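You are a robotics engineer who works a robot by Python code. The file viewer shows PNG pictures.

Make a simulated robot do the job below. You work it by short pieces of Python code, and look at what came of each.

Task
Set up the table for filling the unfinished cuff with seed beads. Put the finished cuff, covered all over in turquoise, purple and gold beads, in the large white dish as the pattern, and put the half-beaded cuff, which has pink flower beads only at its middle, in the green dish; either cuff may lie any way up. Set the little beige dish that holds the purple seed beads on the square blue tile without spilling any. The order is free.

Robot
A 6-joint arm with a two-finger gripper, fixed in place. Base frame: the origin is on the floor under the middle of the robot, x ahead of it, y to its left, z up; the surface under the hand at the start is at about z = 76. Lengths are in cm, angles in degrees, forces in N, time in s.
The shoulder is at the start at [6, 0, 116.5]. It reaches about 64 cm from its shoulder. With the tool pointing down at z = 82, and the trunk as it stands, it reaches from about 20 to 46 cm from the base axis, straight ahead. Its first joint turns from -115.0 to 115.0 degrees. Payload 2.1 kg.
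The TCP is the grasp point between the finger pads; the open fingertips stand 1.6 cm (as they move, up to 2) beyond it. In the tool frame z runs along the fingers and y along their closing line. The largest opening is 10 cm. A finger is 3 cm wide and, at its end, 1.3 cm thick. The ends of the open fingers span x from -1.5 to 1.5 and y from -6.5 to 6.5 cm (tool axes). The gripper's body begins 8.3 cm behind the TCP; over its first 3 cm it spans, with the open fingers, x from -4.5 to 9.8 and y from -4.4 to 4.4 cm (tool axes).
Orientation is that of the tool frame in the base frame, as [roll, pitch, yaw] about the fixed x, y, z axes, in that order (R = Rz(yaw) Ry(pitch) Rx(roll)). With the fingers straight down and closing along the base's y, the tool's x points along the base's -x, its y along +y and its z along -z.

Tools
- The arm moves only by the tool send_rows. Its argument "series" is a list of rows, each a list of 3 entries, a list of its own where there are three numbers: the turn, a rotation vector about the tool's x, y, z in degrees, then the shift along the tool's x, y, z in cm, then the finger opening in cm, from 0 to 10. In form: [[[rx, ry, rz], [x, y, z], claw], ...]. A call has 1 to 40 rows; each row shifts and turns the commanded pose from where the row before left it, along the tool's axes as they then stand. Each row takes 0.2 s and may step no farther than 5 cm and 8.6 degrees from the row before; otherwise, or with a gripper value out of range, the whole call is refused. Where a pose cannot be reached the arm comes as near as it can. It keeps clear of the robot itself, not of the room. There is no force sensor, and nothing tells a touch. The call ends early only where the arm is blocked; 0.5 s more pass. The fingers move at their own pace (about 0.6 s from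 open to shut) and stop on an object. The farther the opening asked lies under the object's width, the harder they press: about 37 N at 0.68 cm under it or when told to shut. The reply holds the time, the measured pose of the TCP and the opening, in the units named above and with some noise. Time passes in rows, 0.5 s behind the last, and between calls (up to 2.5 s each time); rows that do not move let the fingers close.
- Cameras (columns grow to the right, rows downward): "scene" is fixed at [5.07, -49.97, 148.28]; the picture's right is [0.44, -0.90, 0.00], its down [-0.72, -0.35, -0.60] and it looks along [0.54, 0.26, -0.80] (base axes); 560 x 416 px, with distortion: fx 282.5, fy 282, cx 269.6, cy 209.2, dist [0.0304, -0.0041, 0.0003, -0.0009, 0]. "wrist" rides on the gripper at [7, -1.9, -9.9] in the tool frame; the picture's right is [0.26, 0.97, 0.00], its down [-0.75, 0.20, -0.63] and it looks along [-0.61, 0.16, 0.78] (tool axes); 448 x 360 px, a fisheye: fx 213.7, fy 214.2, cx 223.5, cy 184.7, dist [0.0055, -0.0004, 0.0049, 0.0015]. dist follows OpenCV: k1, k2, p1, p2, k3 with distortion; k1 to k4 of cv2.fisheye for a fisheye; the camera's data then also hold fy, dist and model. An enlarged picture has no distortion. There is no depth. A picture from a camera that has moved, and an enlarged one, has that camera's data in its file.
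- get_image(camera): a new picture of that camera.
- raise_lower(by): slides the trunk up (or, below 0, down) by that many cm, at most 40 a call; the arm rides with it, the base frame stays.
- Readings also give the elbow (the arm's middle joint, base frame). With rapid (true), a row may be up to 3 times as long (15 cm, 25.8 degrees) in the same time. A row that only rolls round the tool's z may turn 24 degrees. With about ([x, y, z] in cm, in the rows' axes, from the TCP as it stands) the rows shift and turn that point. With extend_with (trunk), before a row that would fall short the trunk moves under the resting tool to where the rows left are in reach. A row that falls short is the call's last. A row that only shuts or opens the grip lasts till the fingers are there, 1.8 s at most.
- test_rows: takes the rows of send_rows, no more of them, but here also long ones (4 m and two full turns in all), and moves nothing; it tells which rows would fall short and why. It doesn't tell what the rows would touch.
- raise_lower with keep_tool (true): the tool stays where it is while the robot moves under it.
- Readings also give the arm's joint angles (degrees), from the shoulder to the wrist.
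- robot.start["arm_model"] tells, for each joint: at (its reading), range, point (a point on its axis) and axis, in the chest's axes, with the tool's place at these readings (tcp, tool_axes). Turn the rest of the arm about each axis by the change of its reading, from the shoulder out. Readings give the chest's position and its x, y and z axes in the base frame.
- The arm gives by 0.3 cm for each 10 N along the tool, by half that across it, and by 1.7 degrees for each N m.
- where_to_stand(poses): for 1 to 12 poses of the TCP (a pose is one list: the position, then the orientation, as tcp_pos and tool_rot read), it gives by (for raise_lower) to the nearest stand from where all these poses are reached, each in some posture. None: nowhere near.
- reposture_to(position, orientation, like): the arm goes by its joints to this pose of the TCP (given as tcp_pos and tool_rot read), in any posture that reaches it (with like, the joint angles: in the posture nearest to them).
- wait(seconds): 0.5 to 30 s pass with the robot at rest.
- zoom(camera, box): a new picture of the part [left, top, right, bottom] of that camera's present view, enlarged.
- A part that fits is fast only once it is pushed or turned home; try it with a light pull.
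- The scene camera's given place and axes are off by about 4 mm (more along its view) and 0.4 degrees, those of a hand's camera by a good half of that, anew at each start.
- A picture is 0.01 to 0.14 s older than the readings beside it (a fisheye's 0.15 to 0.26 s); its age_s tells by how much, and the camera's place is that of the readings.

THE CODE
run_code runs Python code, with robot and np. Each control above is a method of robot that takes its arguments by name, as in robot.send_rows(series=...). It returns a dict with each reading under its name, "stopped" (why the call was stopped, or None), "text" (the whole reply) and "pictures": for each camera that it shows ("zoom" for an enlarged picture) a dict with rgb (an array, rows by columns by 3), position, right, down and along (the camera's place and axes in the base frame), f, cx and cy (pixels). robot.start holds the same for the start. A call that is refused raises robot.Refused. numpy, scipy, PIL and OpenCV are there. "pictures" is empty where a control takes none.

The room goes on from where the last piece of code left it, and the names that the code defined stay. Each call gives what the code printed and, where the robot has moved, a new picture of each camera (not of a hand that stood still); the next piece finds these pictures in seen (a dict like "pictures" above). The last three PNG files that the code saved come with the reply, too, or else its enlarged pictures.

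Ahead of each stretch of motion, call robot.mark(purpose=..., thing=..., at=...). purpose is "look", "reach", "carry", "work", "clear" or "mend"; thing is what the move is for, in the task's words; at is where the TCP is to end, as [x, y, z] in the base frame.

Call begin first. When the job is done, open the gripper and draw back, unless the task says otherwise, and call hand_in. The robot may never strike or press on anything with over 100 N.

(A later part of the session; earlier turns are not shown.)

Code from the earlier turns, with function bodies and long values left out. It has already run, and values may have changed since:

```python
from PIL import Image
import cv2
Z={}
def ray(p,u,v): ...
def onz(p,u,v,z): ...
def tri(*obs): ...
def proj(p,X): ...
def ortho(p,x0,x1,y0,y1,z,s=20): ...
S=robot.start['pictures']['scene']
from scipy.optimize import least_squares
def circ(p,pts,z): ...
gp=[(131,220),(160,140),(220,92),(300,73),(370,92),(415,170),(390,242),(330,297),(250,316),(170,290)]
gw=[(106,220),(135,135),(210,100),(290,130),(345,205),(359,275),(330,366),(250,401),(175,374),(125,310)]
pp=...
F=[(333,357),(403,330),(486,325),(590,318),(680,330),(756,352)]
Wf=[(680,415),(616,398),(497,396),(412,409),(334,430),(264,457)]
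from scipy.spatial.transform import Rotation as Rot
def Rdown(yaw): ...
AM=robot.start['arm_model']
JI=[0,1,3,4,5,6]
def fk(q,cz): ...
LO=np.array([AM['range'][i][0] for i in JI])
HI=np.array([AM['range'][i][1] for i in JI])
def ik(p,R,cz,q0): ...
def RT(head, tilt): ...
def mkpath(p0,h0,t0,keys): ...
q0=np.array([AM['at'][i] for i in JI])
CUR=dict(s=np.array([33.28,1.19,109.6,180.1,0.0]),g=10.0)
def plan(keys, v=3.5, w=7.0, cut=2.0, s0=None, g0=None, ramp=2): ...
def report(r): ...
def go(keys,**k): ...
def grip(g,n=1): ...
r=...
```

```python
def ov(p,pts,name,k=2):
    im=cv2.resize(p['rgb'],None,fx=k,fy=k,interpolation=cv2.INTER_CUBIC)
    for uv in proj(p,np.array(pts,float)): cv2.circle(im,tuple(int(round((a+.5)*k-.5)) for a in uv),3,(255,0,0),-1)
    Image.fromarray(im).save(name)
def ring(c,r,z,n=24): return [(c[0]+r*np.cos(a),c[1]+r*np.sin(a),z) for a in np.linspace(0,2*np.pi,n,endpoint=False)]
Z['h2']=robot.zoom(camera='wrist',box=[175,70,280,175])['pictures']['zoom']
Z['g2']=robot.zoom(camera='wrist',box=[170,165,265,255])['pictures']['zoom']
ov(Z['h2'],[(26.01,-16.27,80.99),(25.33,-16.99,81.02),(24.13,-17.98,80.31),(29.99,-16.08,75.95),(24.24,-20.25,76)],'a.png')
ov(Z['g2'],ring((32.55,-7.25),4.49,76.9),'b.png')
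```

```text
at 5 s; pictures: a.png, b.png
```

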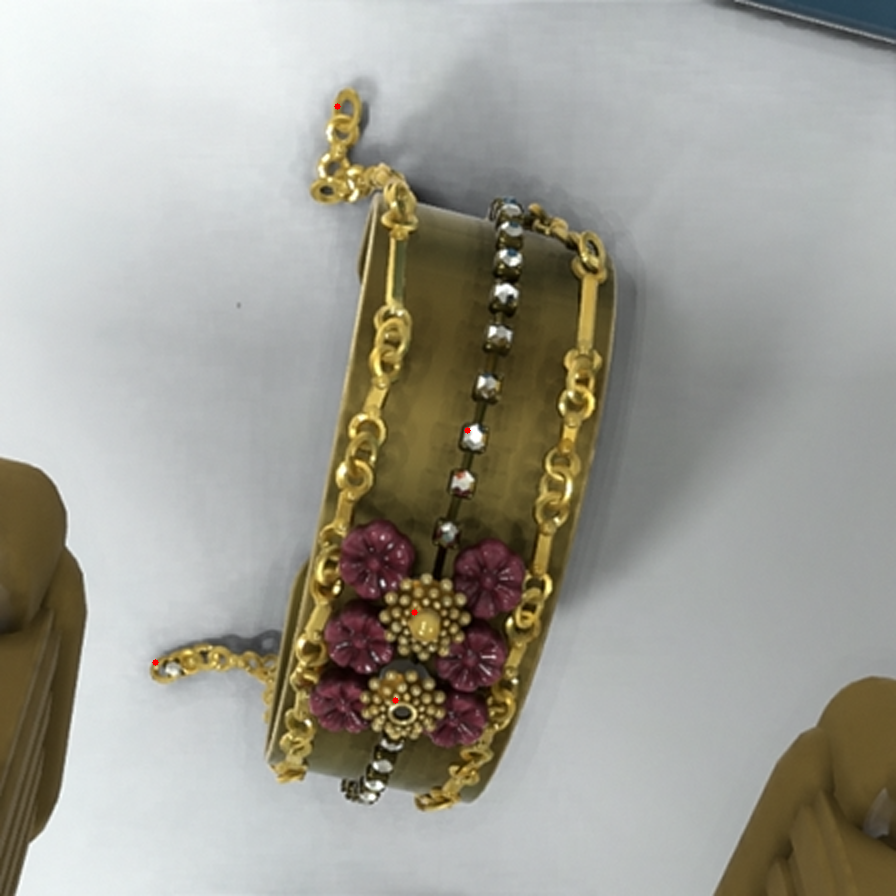

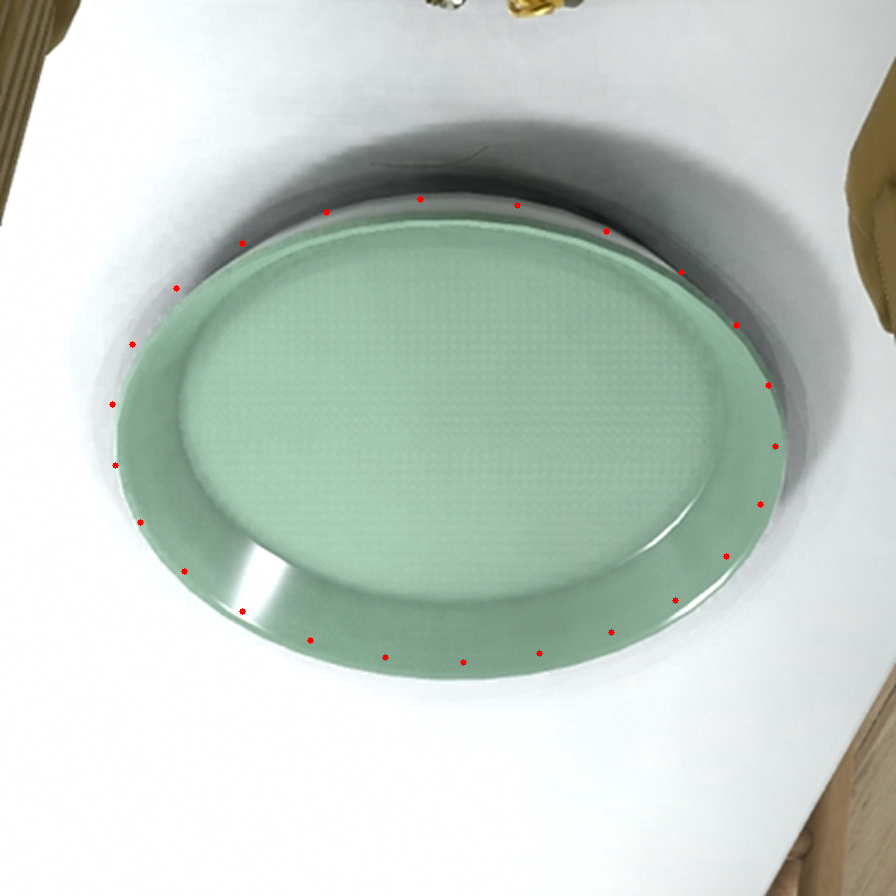

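```python
def fitc(obs,z0):
    def f(q): return np.concatenate([np.linalg.norm(np.array([onz(p,u,v,q[2])[:2] for u,v in pts])-q[:2],axis=1)-q[3] for p,pts in obs])
    c=circ(*obs[0],z0)[0];r=least_squares(f,[c[0],c[1],z0,c[2]]);return r.x,np.abs(r.fun).max().round(2)
H=lambda L:[(u/2,v/2) for u,v in L]
g2=H([(116,440),(170,315),(300,240),(440,219),(600,243),(720,315),(786,450),(735,570),(600,655),(450,680),(300,648),(170,562)])
print(fitc([(Z['g2'],g2),(Z['wg'],gw),(Z['green'],gp)],77));print(fitc([(Z['g2'],g2),(Z['wg'],gw)],77))
g2f=H([(182,410),(210,500),(300,570),(450,601),(590,577),(680,520),(720,430),(690,335),(230,315)])
gwf=[(137,235),(160,165),(215,132),(280,160),(325,230),(335,290),(315,350),(255,377),(190,352),(150,300)]
gpf=[(165,215),(190,150),(255,112),(325,109),(380,135),(396,185),(185,268)]
print(fitc([(Z['g2'],g2f),(Z['wg'],gwf),(Z['green'],gpf)],76.3))
print(tri((Z['h2'],402/2,712/2),(Z['whalf'],231,237)),tri((Z['h2'],425/2,624/2),(Z['whalf'],207,203)),tri((Z['h2'],160/2,668/2),(Z['whalf'],583/2,763/2)))
```

```text
(array([32.49, -7.22, 77.14,  4.48]), np.float64(0.24))
(array([32.44, -7.15, 77.2 ,  4.46]), np.float64(0.09))
(array([32.58, -7.18, 76.39,  3.64]), np.float64(0.22))
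(array([ 25.96, -16.19,  81.14]), [0.01, 0.01]) (array([ 25.28, -16.9 ,  81.19]), [0.02, 0.02]) (array([ 29.92, -16.01,  76.08]), [0.0, 0.0])
at 5 s; pictures: none, as the robot has not moved
```

```python
r=go([(25.58,-16.62,79.7,223,0,4.6)],v=2.5)
r=grip(1.9)
Z['h3']=robot.zoom(camera='wrist',box=[160,90,310,230])['pictures']['zoom']
```

```text
stopped None pos [ 25.25 -16.65  79.68] err [-0.33 -0.03 -0.02] rot err [-0.01 -0.14 -0.3 ] gap 4.67 q [40.7, 23.4, 0.0, 121.2, 0.1, 35.3, -83.6] chest [-0.02, -0.02, 97.57] t 6.5
stopped None pos [ 25.25 -16.65  79.67] err [-0.33 -0.03 -0.03] rot err [-0.01 -0.14 -0.3 ] gap 1.87 q [40.7, 23.4, 0.0, 121.2, 0.1, 35.3, -83.5] chest [-0.03, -0.01, 97.57] t 7.2
at 7 s; pictures: scene, wrist, 026_zoom.png
```

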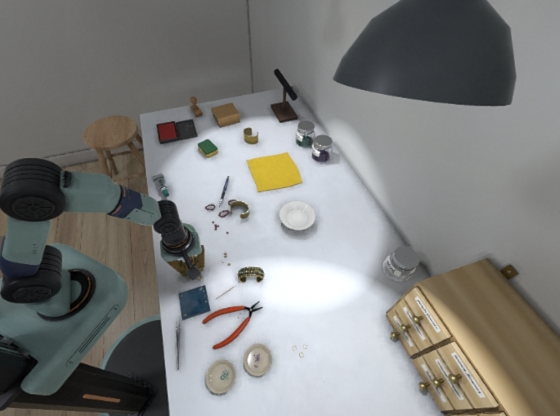

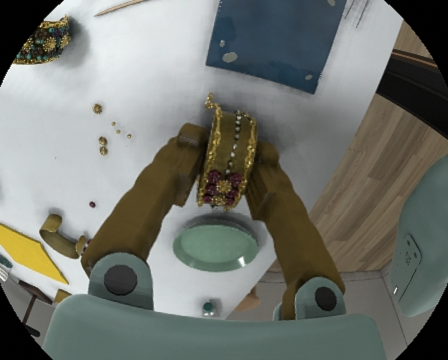

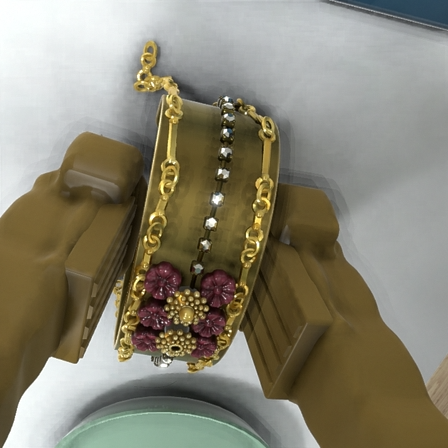

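```python
p=Z['h3'];tcp=np.array(r['tcp_pos']);Rt=Rot.from_euler('xyz',r['tool_rot'],degrees=True)
for u,v in [(126,290),(250,312),(138,235),(267,255)]:
    print(Rt.inv().apply(onz(p,u,v,80.55)-tcp))
print(Rt.inv().apply(onz(p,187,308,81.18)-tcp),Rt.inv().apply(onz(p,177,347,81.14)-tcp))
a=onz(Z['h2'],303/2,600/2,80.55);b=onz(Z['h2'],548/2,645/2,80.55);print(Rt.inv().apply(a-tcp),Rt.inv().apply(b-tcp))
z=robot.zoom(camera='wrist',box=[185,130,275,220])
```

```text
[-0.02 -1.33 -0.88]
[ 0.09  1.24 -0.88]
[ 1.31 -1.37 -0.88]
[ 1.51  1.09 -0.88]
[ 0.35 -0.17 -1.51] [-0.72 -0.09 -1.47]
[-0.22 -1.32 -0.88] [-0.07  1.14 -0.88]
at 7 s; pictures: 028_zoom.png
```

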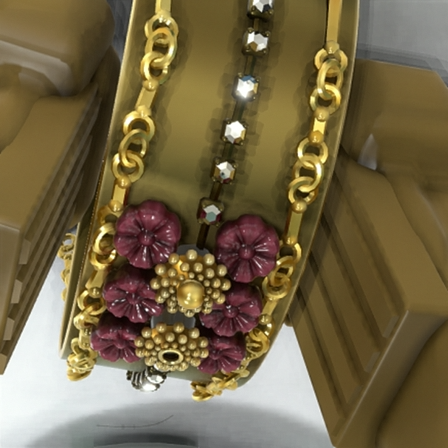

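```python
def ontool(p,u,v,ax,val,tcp,Rt):
    o,d=ray(p,u,v);o=Rt.inv().apply(o-tcp);d=Rt.inv().apply(d);return o+d*(val-o[ax])/d[ax]
Image.fromarray(p['rgb']).resize((1344,1344),Image.LANCZOS).save('a.png')
for u,v in [(137,175),(120,200),(75,280),(55,358),(77,362),(272,240),(330,320),(298,395),(268,398),(245,315),(143,150),(85,132),(282,185),(330,192)]:
    print((u,v),ontool(p,u,v,0,1.2,tcp,Rt),ontool(p,u,v,0,-1.2,tcp,Rt))
```

```text
(137, 175) [ 1.2  -1.54  1.67] [-1.2  -1.36  6.44]
(120, 200) [ 1.2  -1.8   0.42] [-1.2  -1.74  4.67]
(75, 280) [ 1.2  -2.28 -2.45] [-1.2  -2.41  0.61]
(55, 358) [ 1.2  -2.28 -4.24] [-1.2  -2.41 -1.92]
(77, 362) [ 1.2  -1.98 -4.24] [-1.2  -1.98 -1.92]
(272, 240) [1.2  1.44 0.24] [-1.2   2.86  4.42]
(330, 320) [ 1.2   2.26 -2.07] [-1.2   4.02  1.14]
(298, 395) [ 1.2   1.32 -4.08] [-1.2   2.68 -1.69]
(268, 398) [ 1.2   0.82 -4.25] [-1.2   1.98 -1.94]
(245, 315) [ 1.2   0.62 -2.44] [-1.2   1.69  0.63]
(143, 150) [ 1.2  -1.49  3.01] [-1.2  -1.29  8.34]
(85, 132) [ 1.2 -2.9  3.2] [-1.2  -3.29  8.61]
(282, 185) [1.2  2.05 3.  ] [-1.2   3.72  8.33]
(330, 192) [1.2  3.41 3.3 ] [-1.2   5.64  8.75]
at 7 s; pictures: a.png
```

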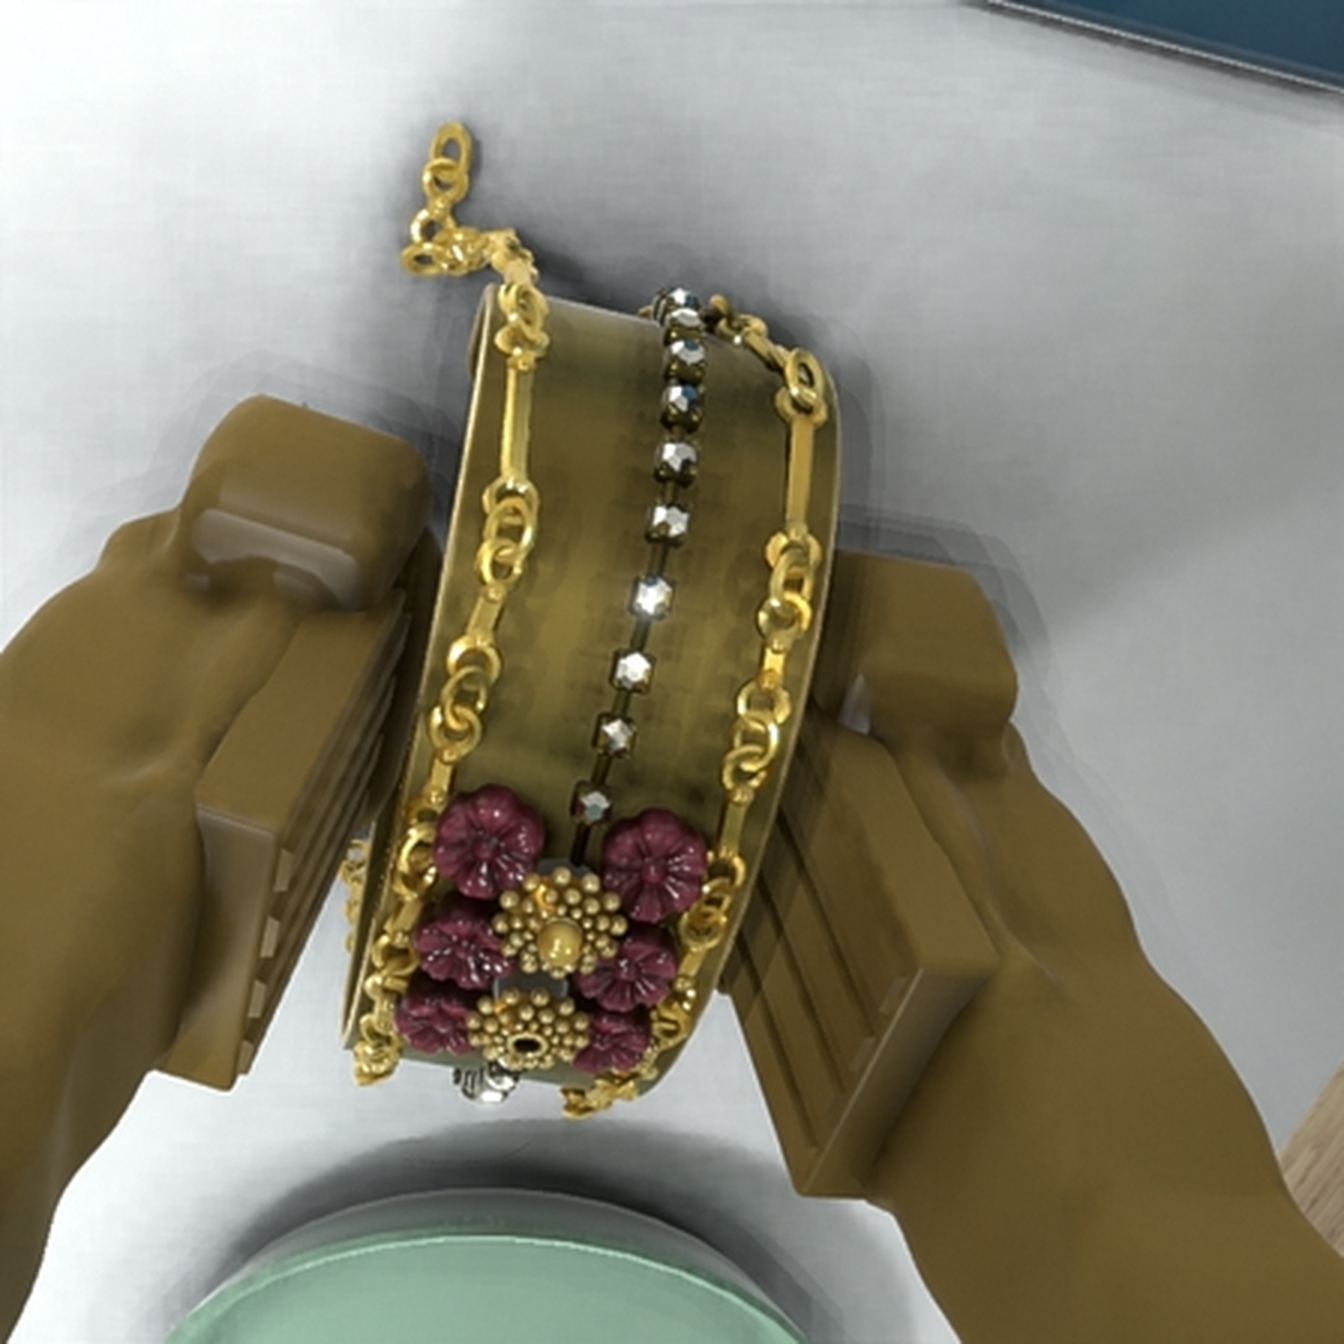

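```python
r=grip(0.9)
Z['h4']=robot.zoom(camera='wrist',box=[160,90,310,230])['pictures']['zoom']
```

```text
stopped None pos [ 25.25 -16.64  79.66] err [-0.33 -0.02 -0.04] rot err [-0.01 -0.14 -0.2 ] gap 1.22 q [40.7, 23.4, 0.0, 121.2, 0.1, 35.3, -83.5] chest [-0.03, -0.02, 97.57] t 7.8
at 8 s; pictures: scene, wrist, 030_zoom.png
```

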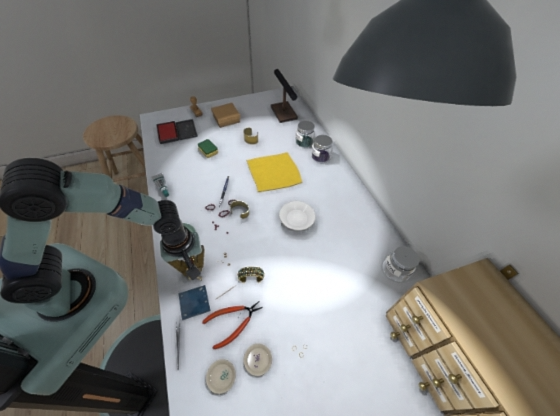

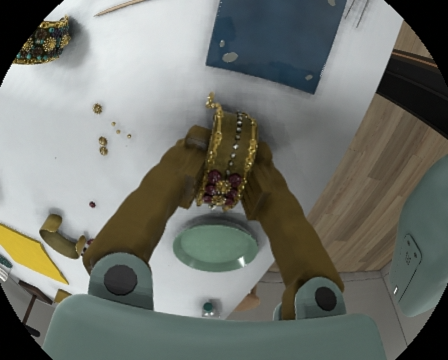

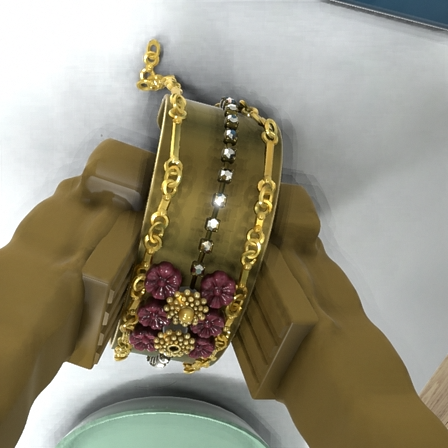

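```python
robot.mark(purpose='carry',thing='half-beaded cuff',at=[31.5,-6.7,80.1])
r=go([(25.58,-16.62,83.2,223,0,.9),(31.65,-6.7,83.2,223,0,.9),(31.65,-6.7,81.1,223,0,.9)],v=2.8,cut=1.6)
Z['h5']=robot.zoom(camera='wrist',box=[130,50,330,240])['pictures']['zoom']
Z['s5']=robot.zoom(camera='scene',box=[150,200,215,265])['pictures']['zoom']
```

```text
stopped None pos [31.58 -6.81 81.05] err [-0.07 -0.11 -0.05] rot err [-0.01 -0.14 -0.3 ] gap 1.22 q [14.9, 22.4, 0.0, 117.1, 0.0, 40.3, -57.6] chest [-0.04, -0.01, 97.57] t 9.9
at 10 s; pictures: scene, wrist, 033_zoom.png, 034_zoom.png
```

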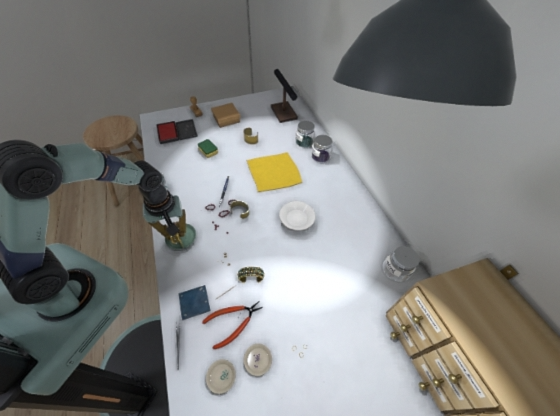

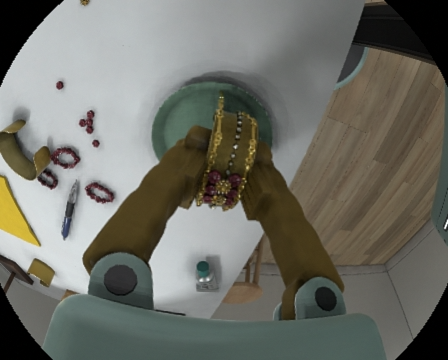

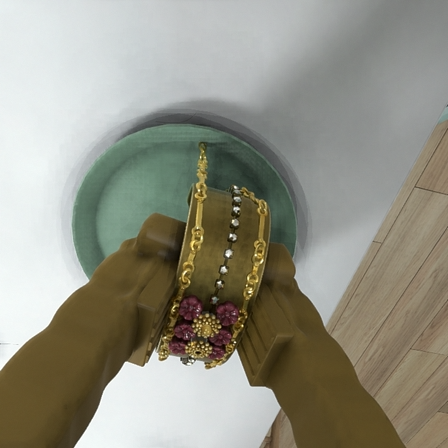

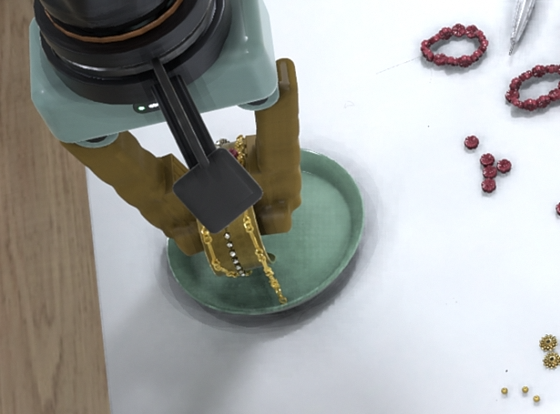

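```python
X=tri((Z['h5'],203,147),(Z['s5'],283,301));print(X,np.linalg.norm(X[0][:2]-[32.46,-7.17]))
tcp=np.array(r['tcp_pos']);Rt=Rot.from_euler('xyz',r['tool_rot'],degrees=True)
print(onz(Z['h5'],208,325,82.55),onz(Z['h5'],198,351,82.5))
print(circ(Z['h5'],[(73,225),(95,163),(160,125),(230,137),(280,180),(296,235),(85,272)],77.2))
```

```text
(array([30.05, -9.67, 75.87]), [0.14, 0.14]) 3.472477501726973
[31.46 -6.83 82.55] [32.3  -6.07 82.5 ]
(array([32.4 , -7.1 ,  4.45]), np.float64(0.05))
at 10 s; pictures: none, as the robot has not moved
```

```python
r=go([(31.95,-6.9,80.15,223,0,.9)],v=1.2,ramp=1)
robot.mark(purpose='clear',thing='half-beaded cuff',at=[31.95,-6.9,85])
r=grip(4.4)
Z['h6']=robot.zoom(camera='wrist',box=[130,50,330,240])['pictures']['zoom']
keys=[(31.95,-6.9,86.5,223,0,4.6),(14.0,-41.5,86,266,8,8.4),(13.97,-41.9,83.5,268,8,8.4)]
rows,P=plan(keys,v=4,cut=3);print(len(rows),robot.test_rows(series=rows)['text'])
```

```text
stopped None pos [31.84 -6.96 80.07] err [-0.11 -0.06 -0.08] rot err [-0.07 -0.07 -0.2 ] gap 1.22 q [15.1, 24.8, 0.0, 116.8, 0.0, 38.3, -57.8] chest [-0.02, -0.01, 97.57] t 12.2
stopped None pos [31.84 -6.96 80.08] err [-0.11 -0.06 -0.07] rot err [-0.07 -0.07 -0.2 ] gap 4.43 q [15.0, 24.8, 0.0, 116.9, 0.0, 38.3, -57.8] chest [-0.03, -0.01, 97.57] t 13.1
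14 every row is in reach
at 13 s; pictures: scene, wrist, 038_zoom.png
```

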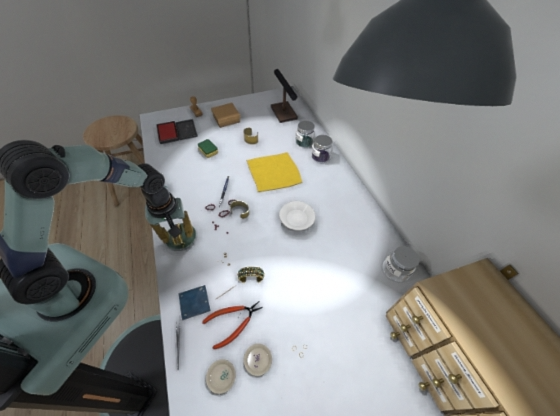

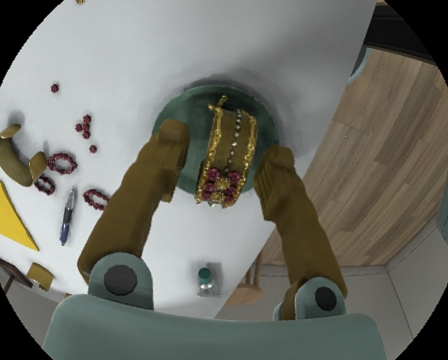

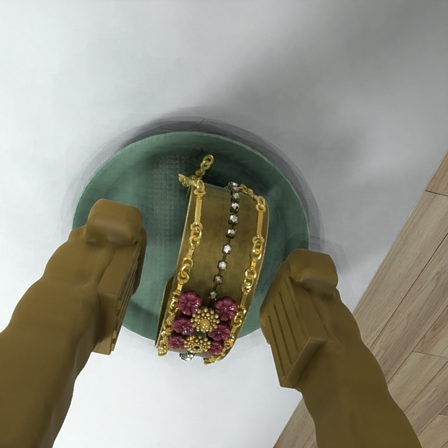

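```python
robot.mark(purpose='reach',thing='little beige dish with the purple seed beads',at=[13.95,-42.7,78.1])
keys=[(31.95,-6.9,87,223,0,4.6),(14.0,-41.5,86,266,8,8.4),(13.97,-41.9,83,268,8,8.4)]
r=go(keys,v=3.8,cut=3)
Z['s7']=robot.zoom(camera='scene',box=[155,210,210,260])['pictures']['zoom']
Z['p2']=robot.zoom(camera='wrist',box=[150,70,310,220])['pictures']['zoom']
```

```text
stopped None pos [ 13.84 -42.08  83.05] err [-0.13 -0.18  0.05] rot err [-0.  -0.  -0.1] gap 8.69 q [78.4, 54.8, 0.0, 51.6, -2.1, 65.8, -165.6] chest [-0.03, -0.03, 97.57] t 17.4
at 17 s; pictures: scene, wrist, 042_zoom.png, 043_zoom.png
```

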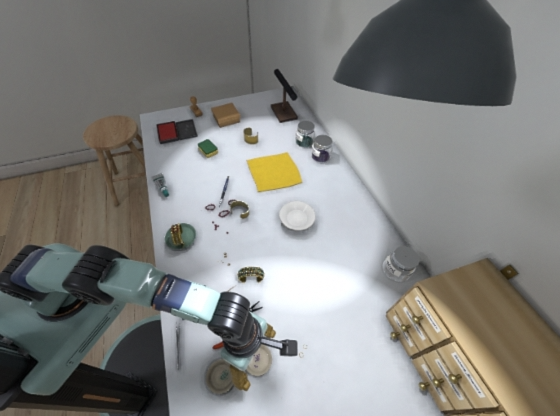

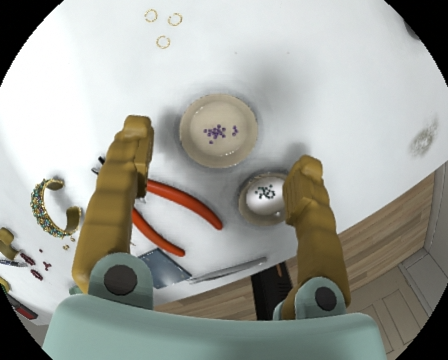

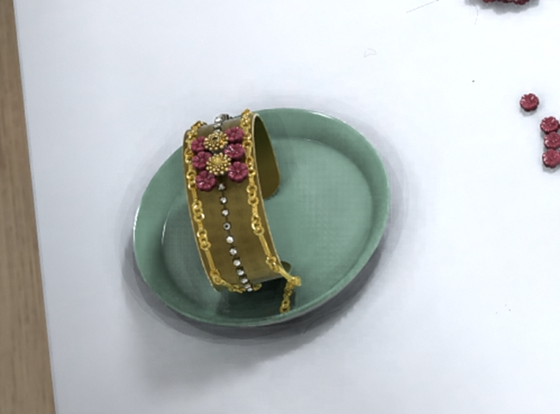

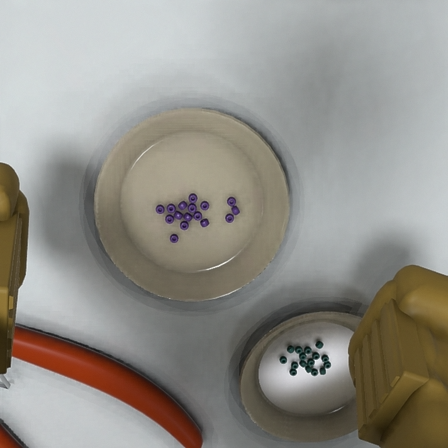

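```python
p2=[(94,203),(118,142),(160,113),(195,108),(245,124),(280,162),(290,205),(272,258),(235,291),(195,300),(145,287),(108,250)]
print(fitc([(Z['p2'],p2),(Z['pd'],pp)],77.2))
for z in (77,77.3,77.6): print(z,circ(Z['p2'],p2,z))
print('beads',tri((Z['p2'],173,238),(Z['pd'],243,169)),tri((Z['p2'],160,209),(Z['pd'],285,161)),tri((Z['p2'],231,201),(Z['pd'],270,262)))
print('jump ring',tri((Z['b'],486,219),(seen['wrist'],163,42)))
tq=[(241,375),(265,335),(320,312),(250,410),(285,437),(330,440)]
print(circ(Z['p2'],tq,77.3))
print('pliers',onz(Z['p2'],50,335,76.6),onz(Z['p2'],120,365,76.6),onz(Z['p2'],15,325,76.6))
Image.fromarray(Z['p2']['rgb']).resize((1344,1344),Image.LANCZOS).save('a.png')
```

```text
(array([ 14.06, -42.59,  77.02,   3.19]), np.float64(0.13))
77 (array([ 14.14, -42.52,   3.21]), np.float64(0.04))
77.3 (array([ 14.16, -42.61,   3.15]), np.float64(0.04))
77.6 (array([ 14.19, -42.7 ,   3.09]), np.float64(0.04))
beads (array([ 14.49, -41.39,  76.35]), [0.13, 0.13]) (array([ 15.14, -42.35,  76.48]), [0.11, 0.11]) (array([ 12.82, -43.05,  76.12]), [0.11, 0.11])
jump ring (array([ 20.  , -49.03,  75.81]), [0.12, 0.12])
(array([  7.73, -37.06,   3.19]), np.float64(0.07))
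pliers [ 18.47 -36.6   76.6 ] [ 15.66 -35.75  76.6 ] [ 19.78 -36.78  76.6 ]
at 17 s; pictures: a.png
```

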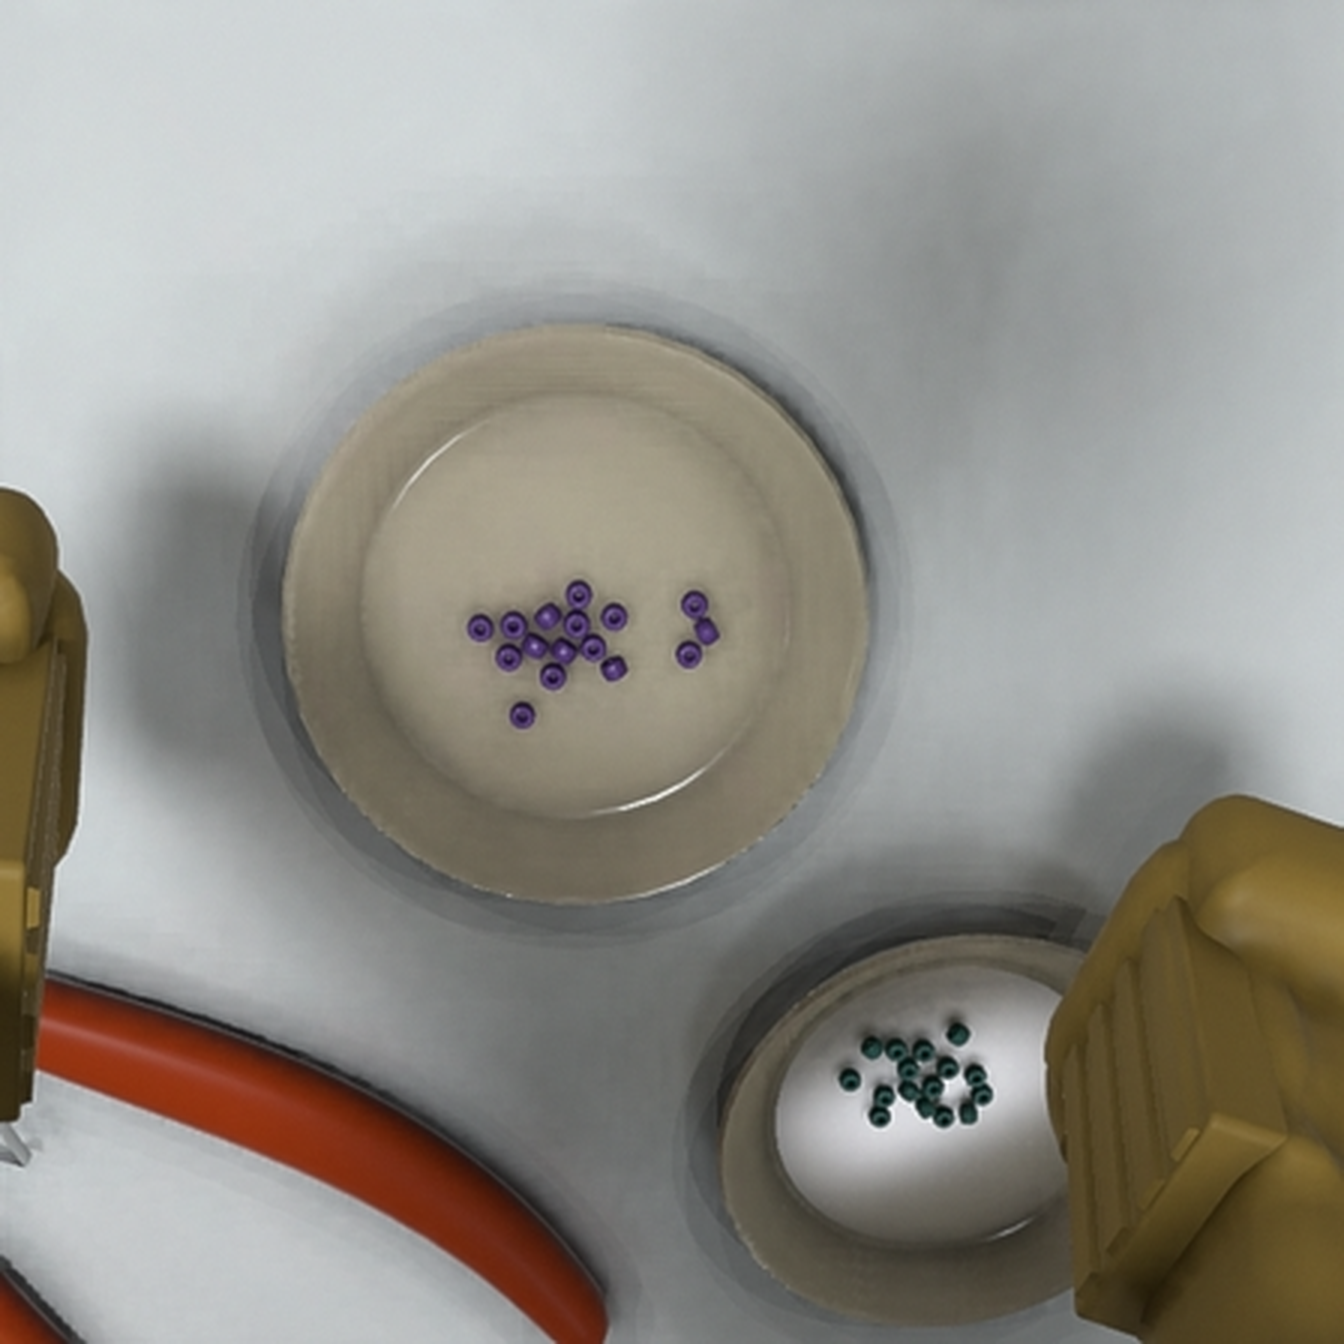

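```python
r=go([(14.2,-42.4,80,271,8,7.8),(14.2,-42.5,78.25,271,8,7.8)],v=1.8,cut=1)
Z['p3']=robot.zoom(camera='wrist',box=[110,80,340,270])['pictures']['zoom']
Z['s8']=robot.zoom(camera='scene',box=[200,320,300,410])['pictures']['zoom']
```

```text
stopped None pos [ 14.21 -42.58  78.29] err [ 0.01 -0.08  0.04] rot err [ 0.1  0.  -0.1] gap 7.87 q [78.4, 61.5, 0.0, 51.9, -1.8, 58.8, -168.4] chest [-0.03, -0.02, 97.57] t 19.0
at 19 s; pictures: scene, wrist, 046_zoom.png, 047_zoom.png
```

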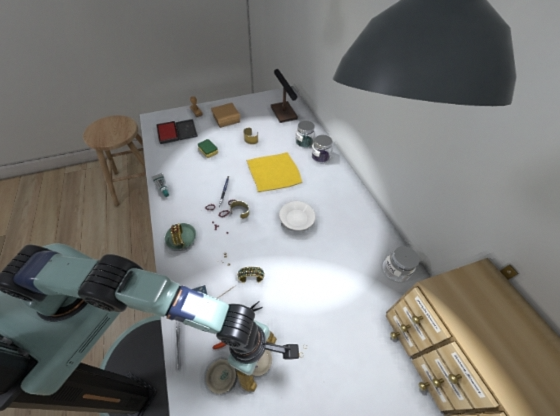

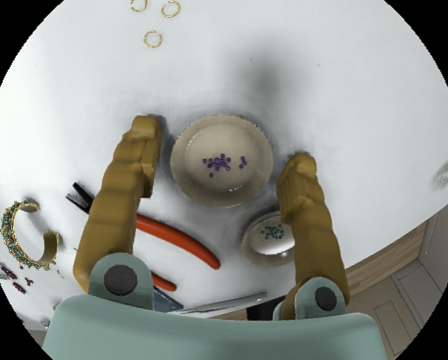

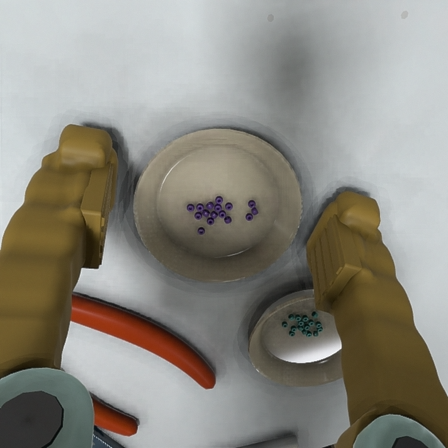

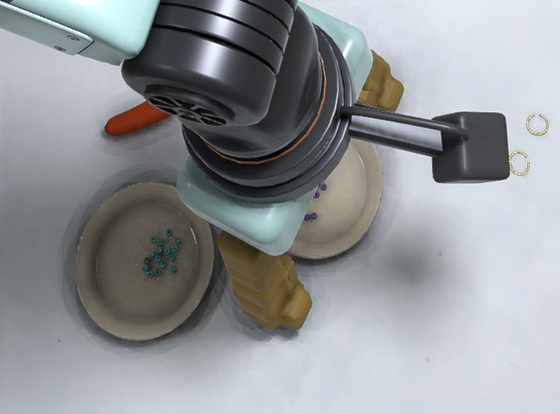

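```python
p3=[(134,205),(150,163),(185,135),(218,129),(262,140),(293,172),(302,205),(288,248),(255,275),(220,282),(175,272),(145,243)]
print(fitc([(Z['p3'],p3),(Z['p2'],p2),(Z['pd'],pp)],77.2),fitc([(Z['p3'],p3),(Z['p2'],p2)],77.2))
r=robot.send_rows(series=[[[0,0,0],[0,0,0],g] for g in (6.8,5.8)]);CUR['g']=5.8;report(r)
Z['p4']=robot.zoom(camera='wrist',box=[130,90,320,240])['pictures']['zoom']
```

```text
(array([ 14.09, -42.58,  77.05,   3.2 ]), np.float64(0.14)) (array([ 14.14, -42.55,  77.05,   3.21]), np.float64(0.05))
stopped None pos [ 14.2  -42.59  78.3 ] err [ 0.   -0.09  0.05] rot err [ 0.1  0.  -0.1] gap 6.15 q [78.4, 61.6, 0.0, 51.8, -1.7, 58.9, -168.4] chest [-0.03, -0.03, 97.57] t 20.4
at 20 s; pictures: scene, wrist, 050_zoom.png
```

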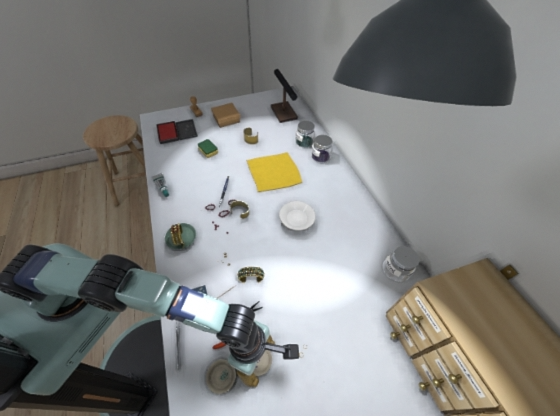

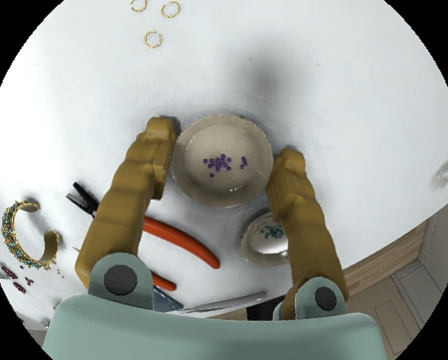

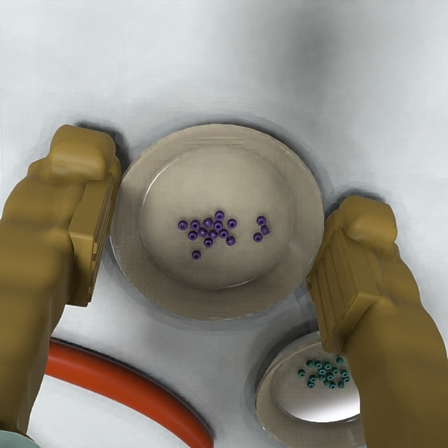

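```python
robot.mark(purpose='carry',thing='little beige dish with the purple seed beads',at=[18.5,-22.05,78.85])
r=go([(14.2,-42.5,81.8,271,8,5.8),(18.5,-22.05,81.8,271,8,5.8),(18.5,-22.05,80.0,271,8,5.8)],v=2.0,cut=1.6,ramp=3)
Z['p5']=robot.zoom(camera='wrist',box=[120,60,330,240])['pictures']['zoom']
Z['s9']=robot.zoom(camera='scene',box=[160,265,240,335])['pictures']['zoom']
```

```text
stopped None pos [ 18.3  -22.1   80.05] err [-0.2  -0.05  0.05] rot err [ 0.1   0.1  -0.11] gap 6.04 q [57.0, 17.9, 0.0, 130.4, -9.9, 25.4, -139.1] chest [-0.03, -0.02, 97.57] t 23.9
at 24 s; pictures: scene, wrist, 053_zoom.png, 054_zoom.png
```

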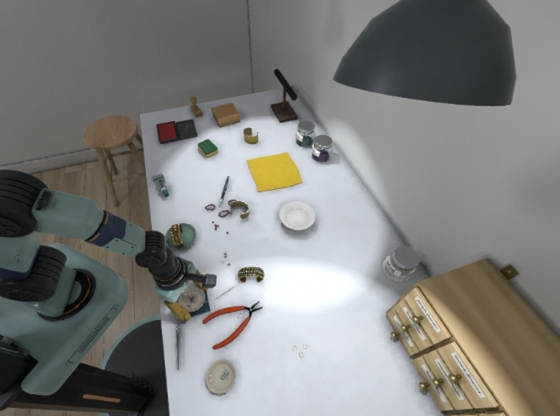

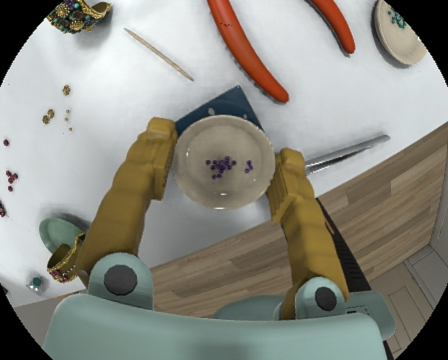

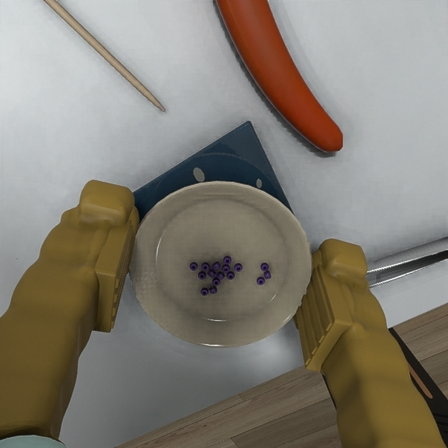

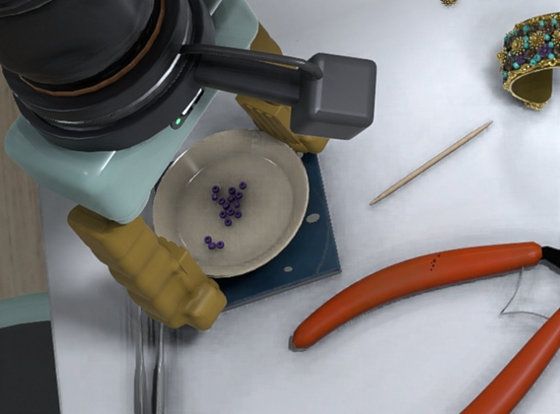

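```python
Image.fromarray(Z['p5']['rgb']).resize((1344,1344),Image.LANCZOS).save('a.png')
Image.fromarray(Z['s9']['rgb']).resize((1400,1035),Image.LANCZOS).save('b.png')
print('tile corner',tri((Z['p5'],249,122),(Z['tile'],414,287)),'spots',tri((Z['p5'],198,174),(Z['tile'],373,209)),tri((Z['p5'],259,183),(Z['tile'],336,285)))
print('toothpick',tri((Z['p5'],165,110),(Z['tile'],459,189)))
```

```text
tile corner (array([ 18.48, -26.81,  75.9 ]), [0.0, 0.0]) spots (array([ 19.82, -24.57,  76.03]), [0.02, 0.02]) (array([ 17.5 , -24.91,  76.24]), [0.01, 0.01])
toothpick (array([ 21.49, -26.36,  75.67]), [0.0, 0.0])
at 24 s; pictures: a.png, b.png
```

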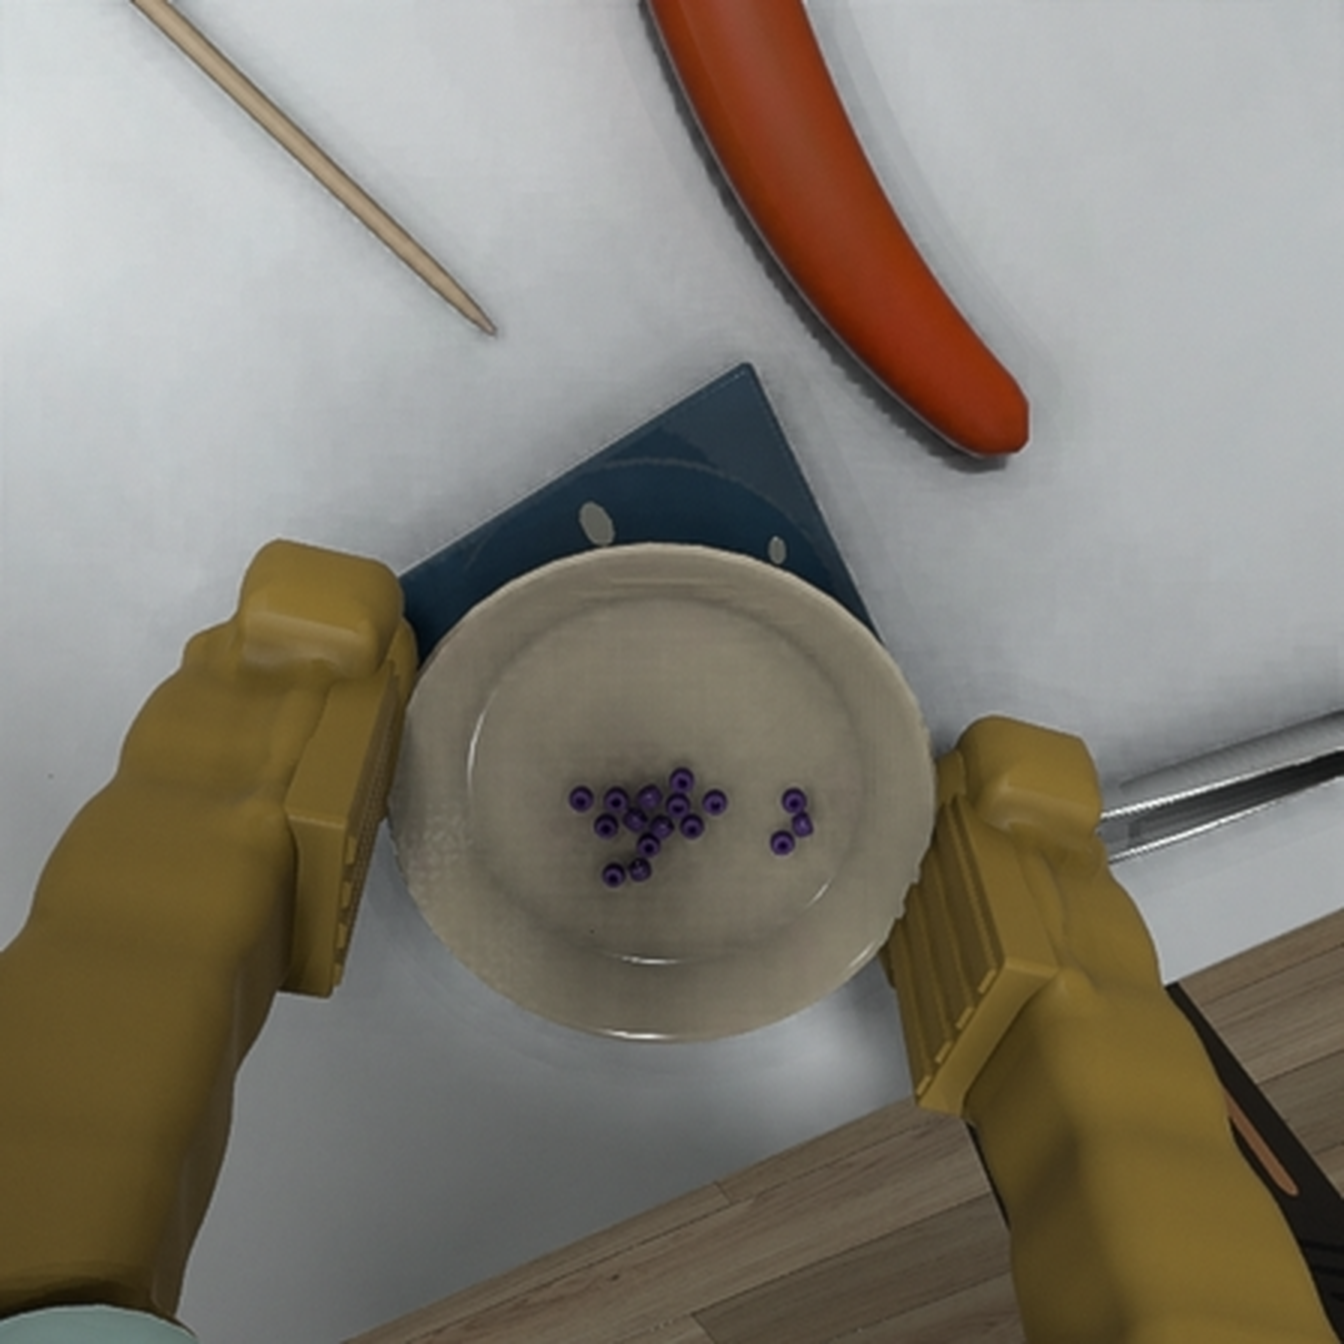

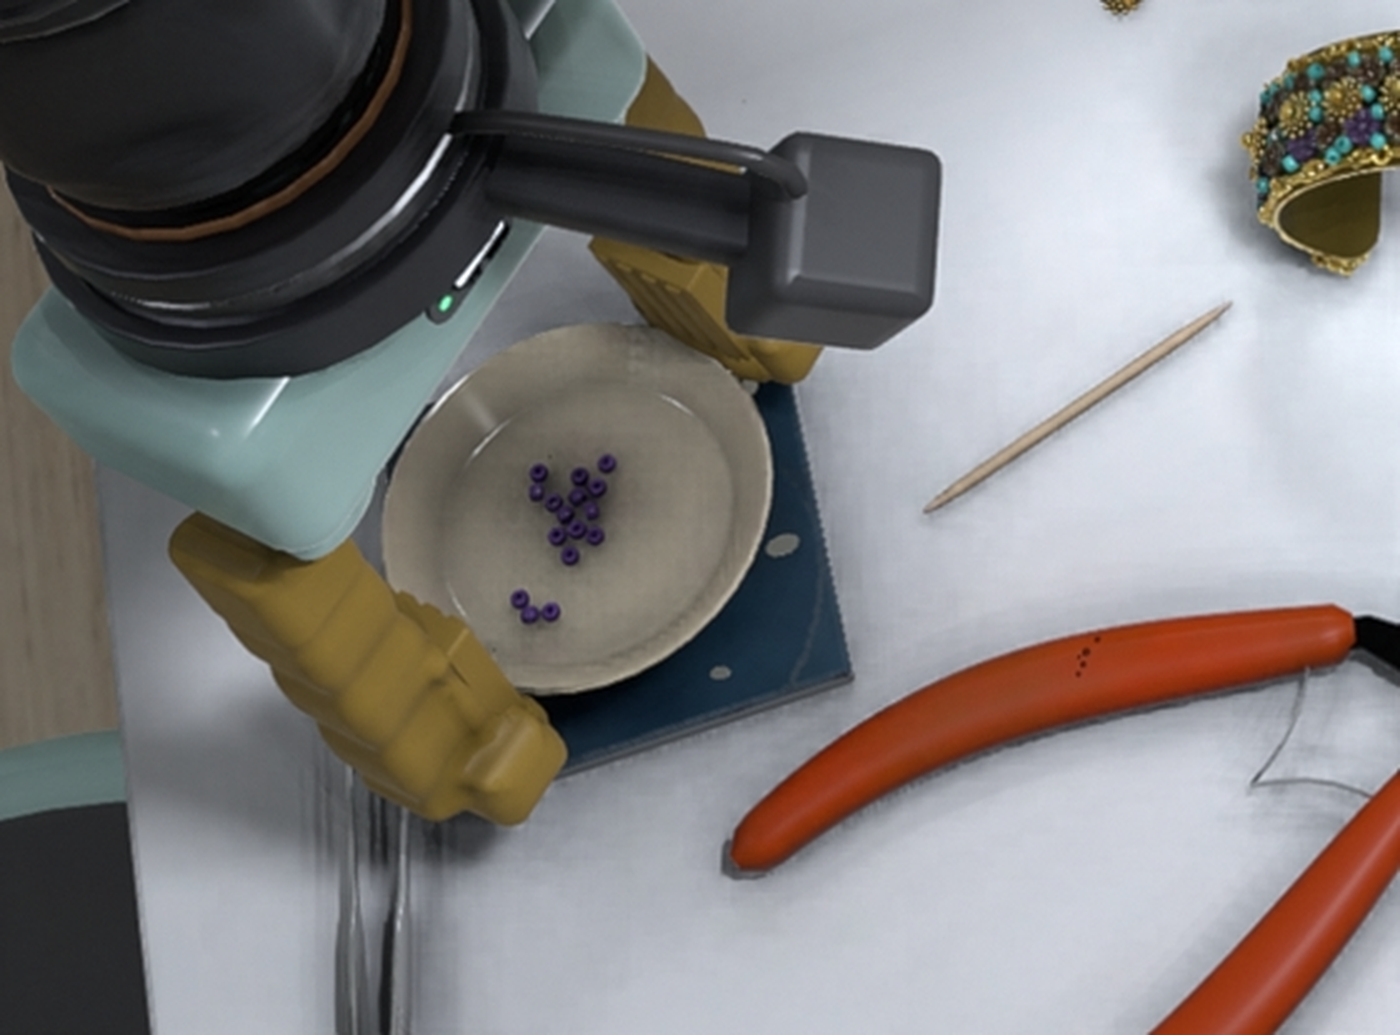

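```python
def fit3(obs,c0,rad=3.2):
    def f(q):
        n=np.array([q[3],q[4],1.]);n/=np.linalg.norm(n);out=[]
        for p,pts in obs:
            for u,v in pts:
                o,d=ray(p,u,v);X=o+d*((q[:3]-o)@n)/(d@n);out.append(np.linalg.norm(X-q[:3])-rad)
        return out
    r=least_squares(f,[*c0,0,0]);return r.x[:3],np.degrees(np.arctan(r.x[3:])),np.abs(r.fun).max()
a5=[(u/3,v/3) for u,v in [(388,810),(425,665),(520,577),(650,543),(780,567),(880,648),(935,780),(885,940),(790,1015),(660,1043),(520,1005),(425,915)]]
b5=[(u/2.5,v/2.5) for u,v in [(383,540),(415,430),(500,352),(610,322),(700,350),(772,470),(735,590),(650,668),(560,694)]]
print(fit3([(Z['p5'],a5)],(18.3,-22,78.8)));print(fit3([(Z['s9'],b5)],(18.3,-22,78.8)));print(fit3([(Z['p5'],a5),(Z['s9'],b5)],(18.3,-22,78.8)))
print('before',fit3([(Z['p3'],p3)],(14,-42.5,77)))
print(tri((Z['p5'],249,122),(Z['b'],217,99)))
# tile height from wrist views only
print(onz(Z['p5'],249,122,76.4),onz(Z['p5'],249,122,76.5))
Image.fromarray(robot.zoom(camera='wrist',box=[135,130,195,190])['pictures']['zoom']['rgb']).save('a.png')
Image.fromarray(robot.zoom(camera='wrist',box=[250,145,310,205])['pictures']['zoom']['rgb']).save('b.png')
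```

```text
(array([ 18.38, -22.09,  79.04]), array([ 4.13, -0.41]), np.float64(0.018437718576012507))
(array([ 18.41, -21.89,  78.31]), array([ 2.98, -0.95]), np.float64(0.020247358542749616))
(array([ 18.33, -22.09,  78.9 ]), array([ 4.11, -1.99]), np.float64(0.09800389724410374))
before (array([ 14.16, -42.55,  77.03]), array([ 1.56, -0.9 ]), np.float64(0.0297737019319384))
(array([ 18.49, -26.83,  75.84]), [0.03, 0.03])
[ 18.54 -26.83  76.4 ] [ 18.56 -26.84  76.5 ]
at 24 s; pictures: a.png, b.png
```

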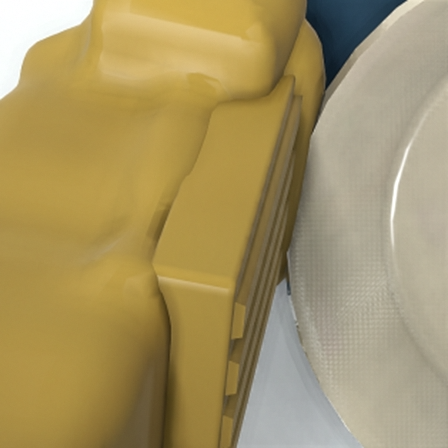

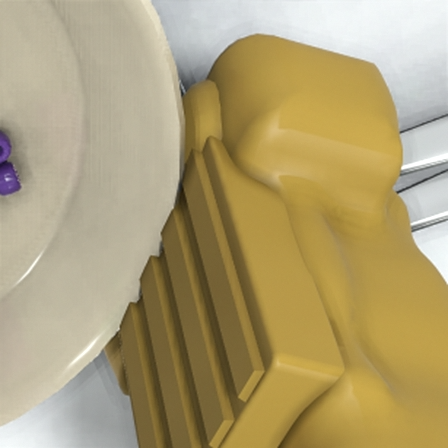

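```python
b=onz(Z['whalf'],243/2,207/2,76.0)
zs=np.arange(76,77,.02);d=[np.linalg.norm(onz(Z['whalf'],225/2,195/2,z)[:2]-b[:2]) for z in zs];th=zs[np.argmin(d)]-76;print('thickness',th,min(d))
zt=78.3+min(max(th,.4),.65)-.1
r=go([(18.65,-21.92,zt,271,8,5.8)],v=0.6,ramp=1)
Z['p6']=robot.zoom(camera='wrist',box=[120,60,330,240])['pictures']['zoom']
Z['s10']=robot.zoom(camera='scene',box=[160,265,240,335])['pictures']['zoom']
```

```text
thickness 0.6199999999998766 0.02656716229553115
stopped None pos [ 18.49 -21.95  78.69] err [-0.16 -0.03 -0.13] rot err [ 0.1   0.1  -0.11] gap 6.04 q [56.4, 20.6, 0.0, 130.9, -11.4, 22.3, -136.8] chest [-0.03, -0.02, 97.57] t 24.7
at 25 s; pictures: scene, wrist, 059_zoom.png, 060_zoom.png
```

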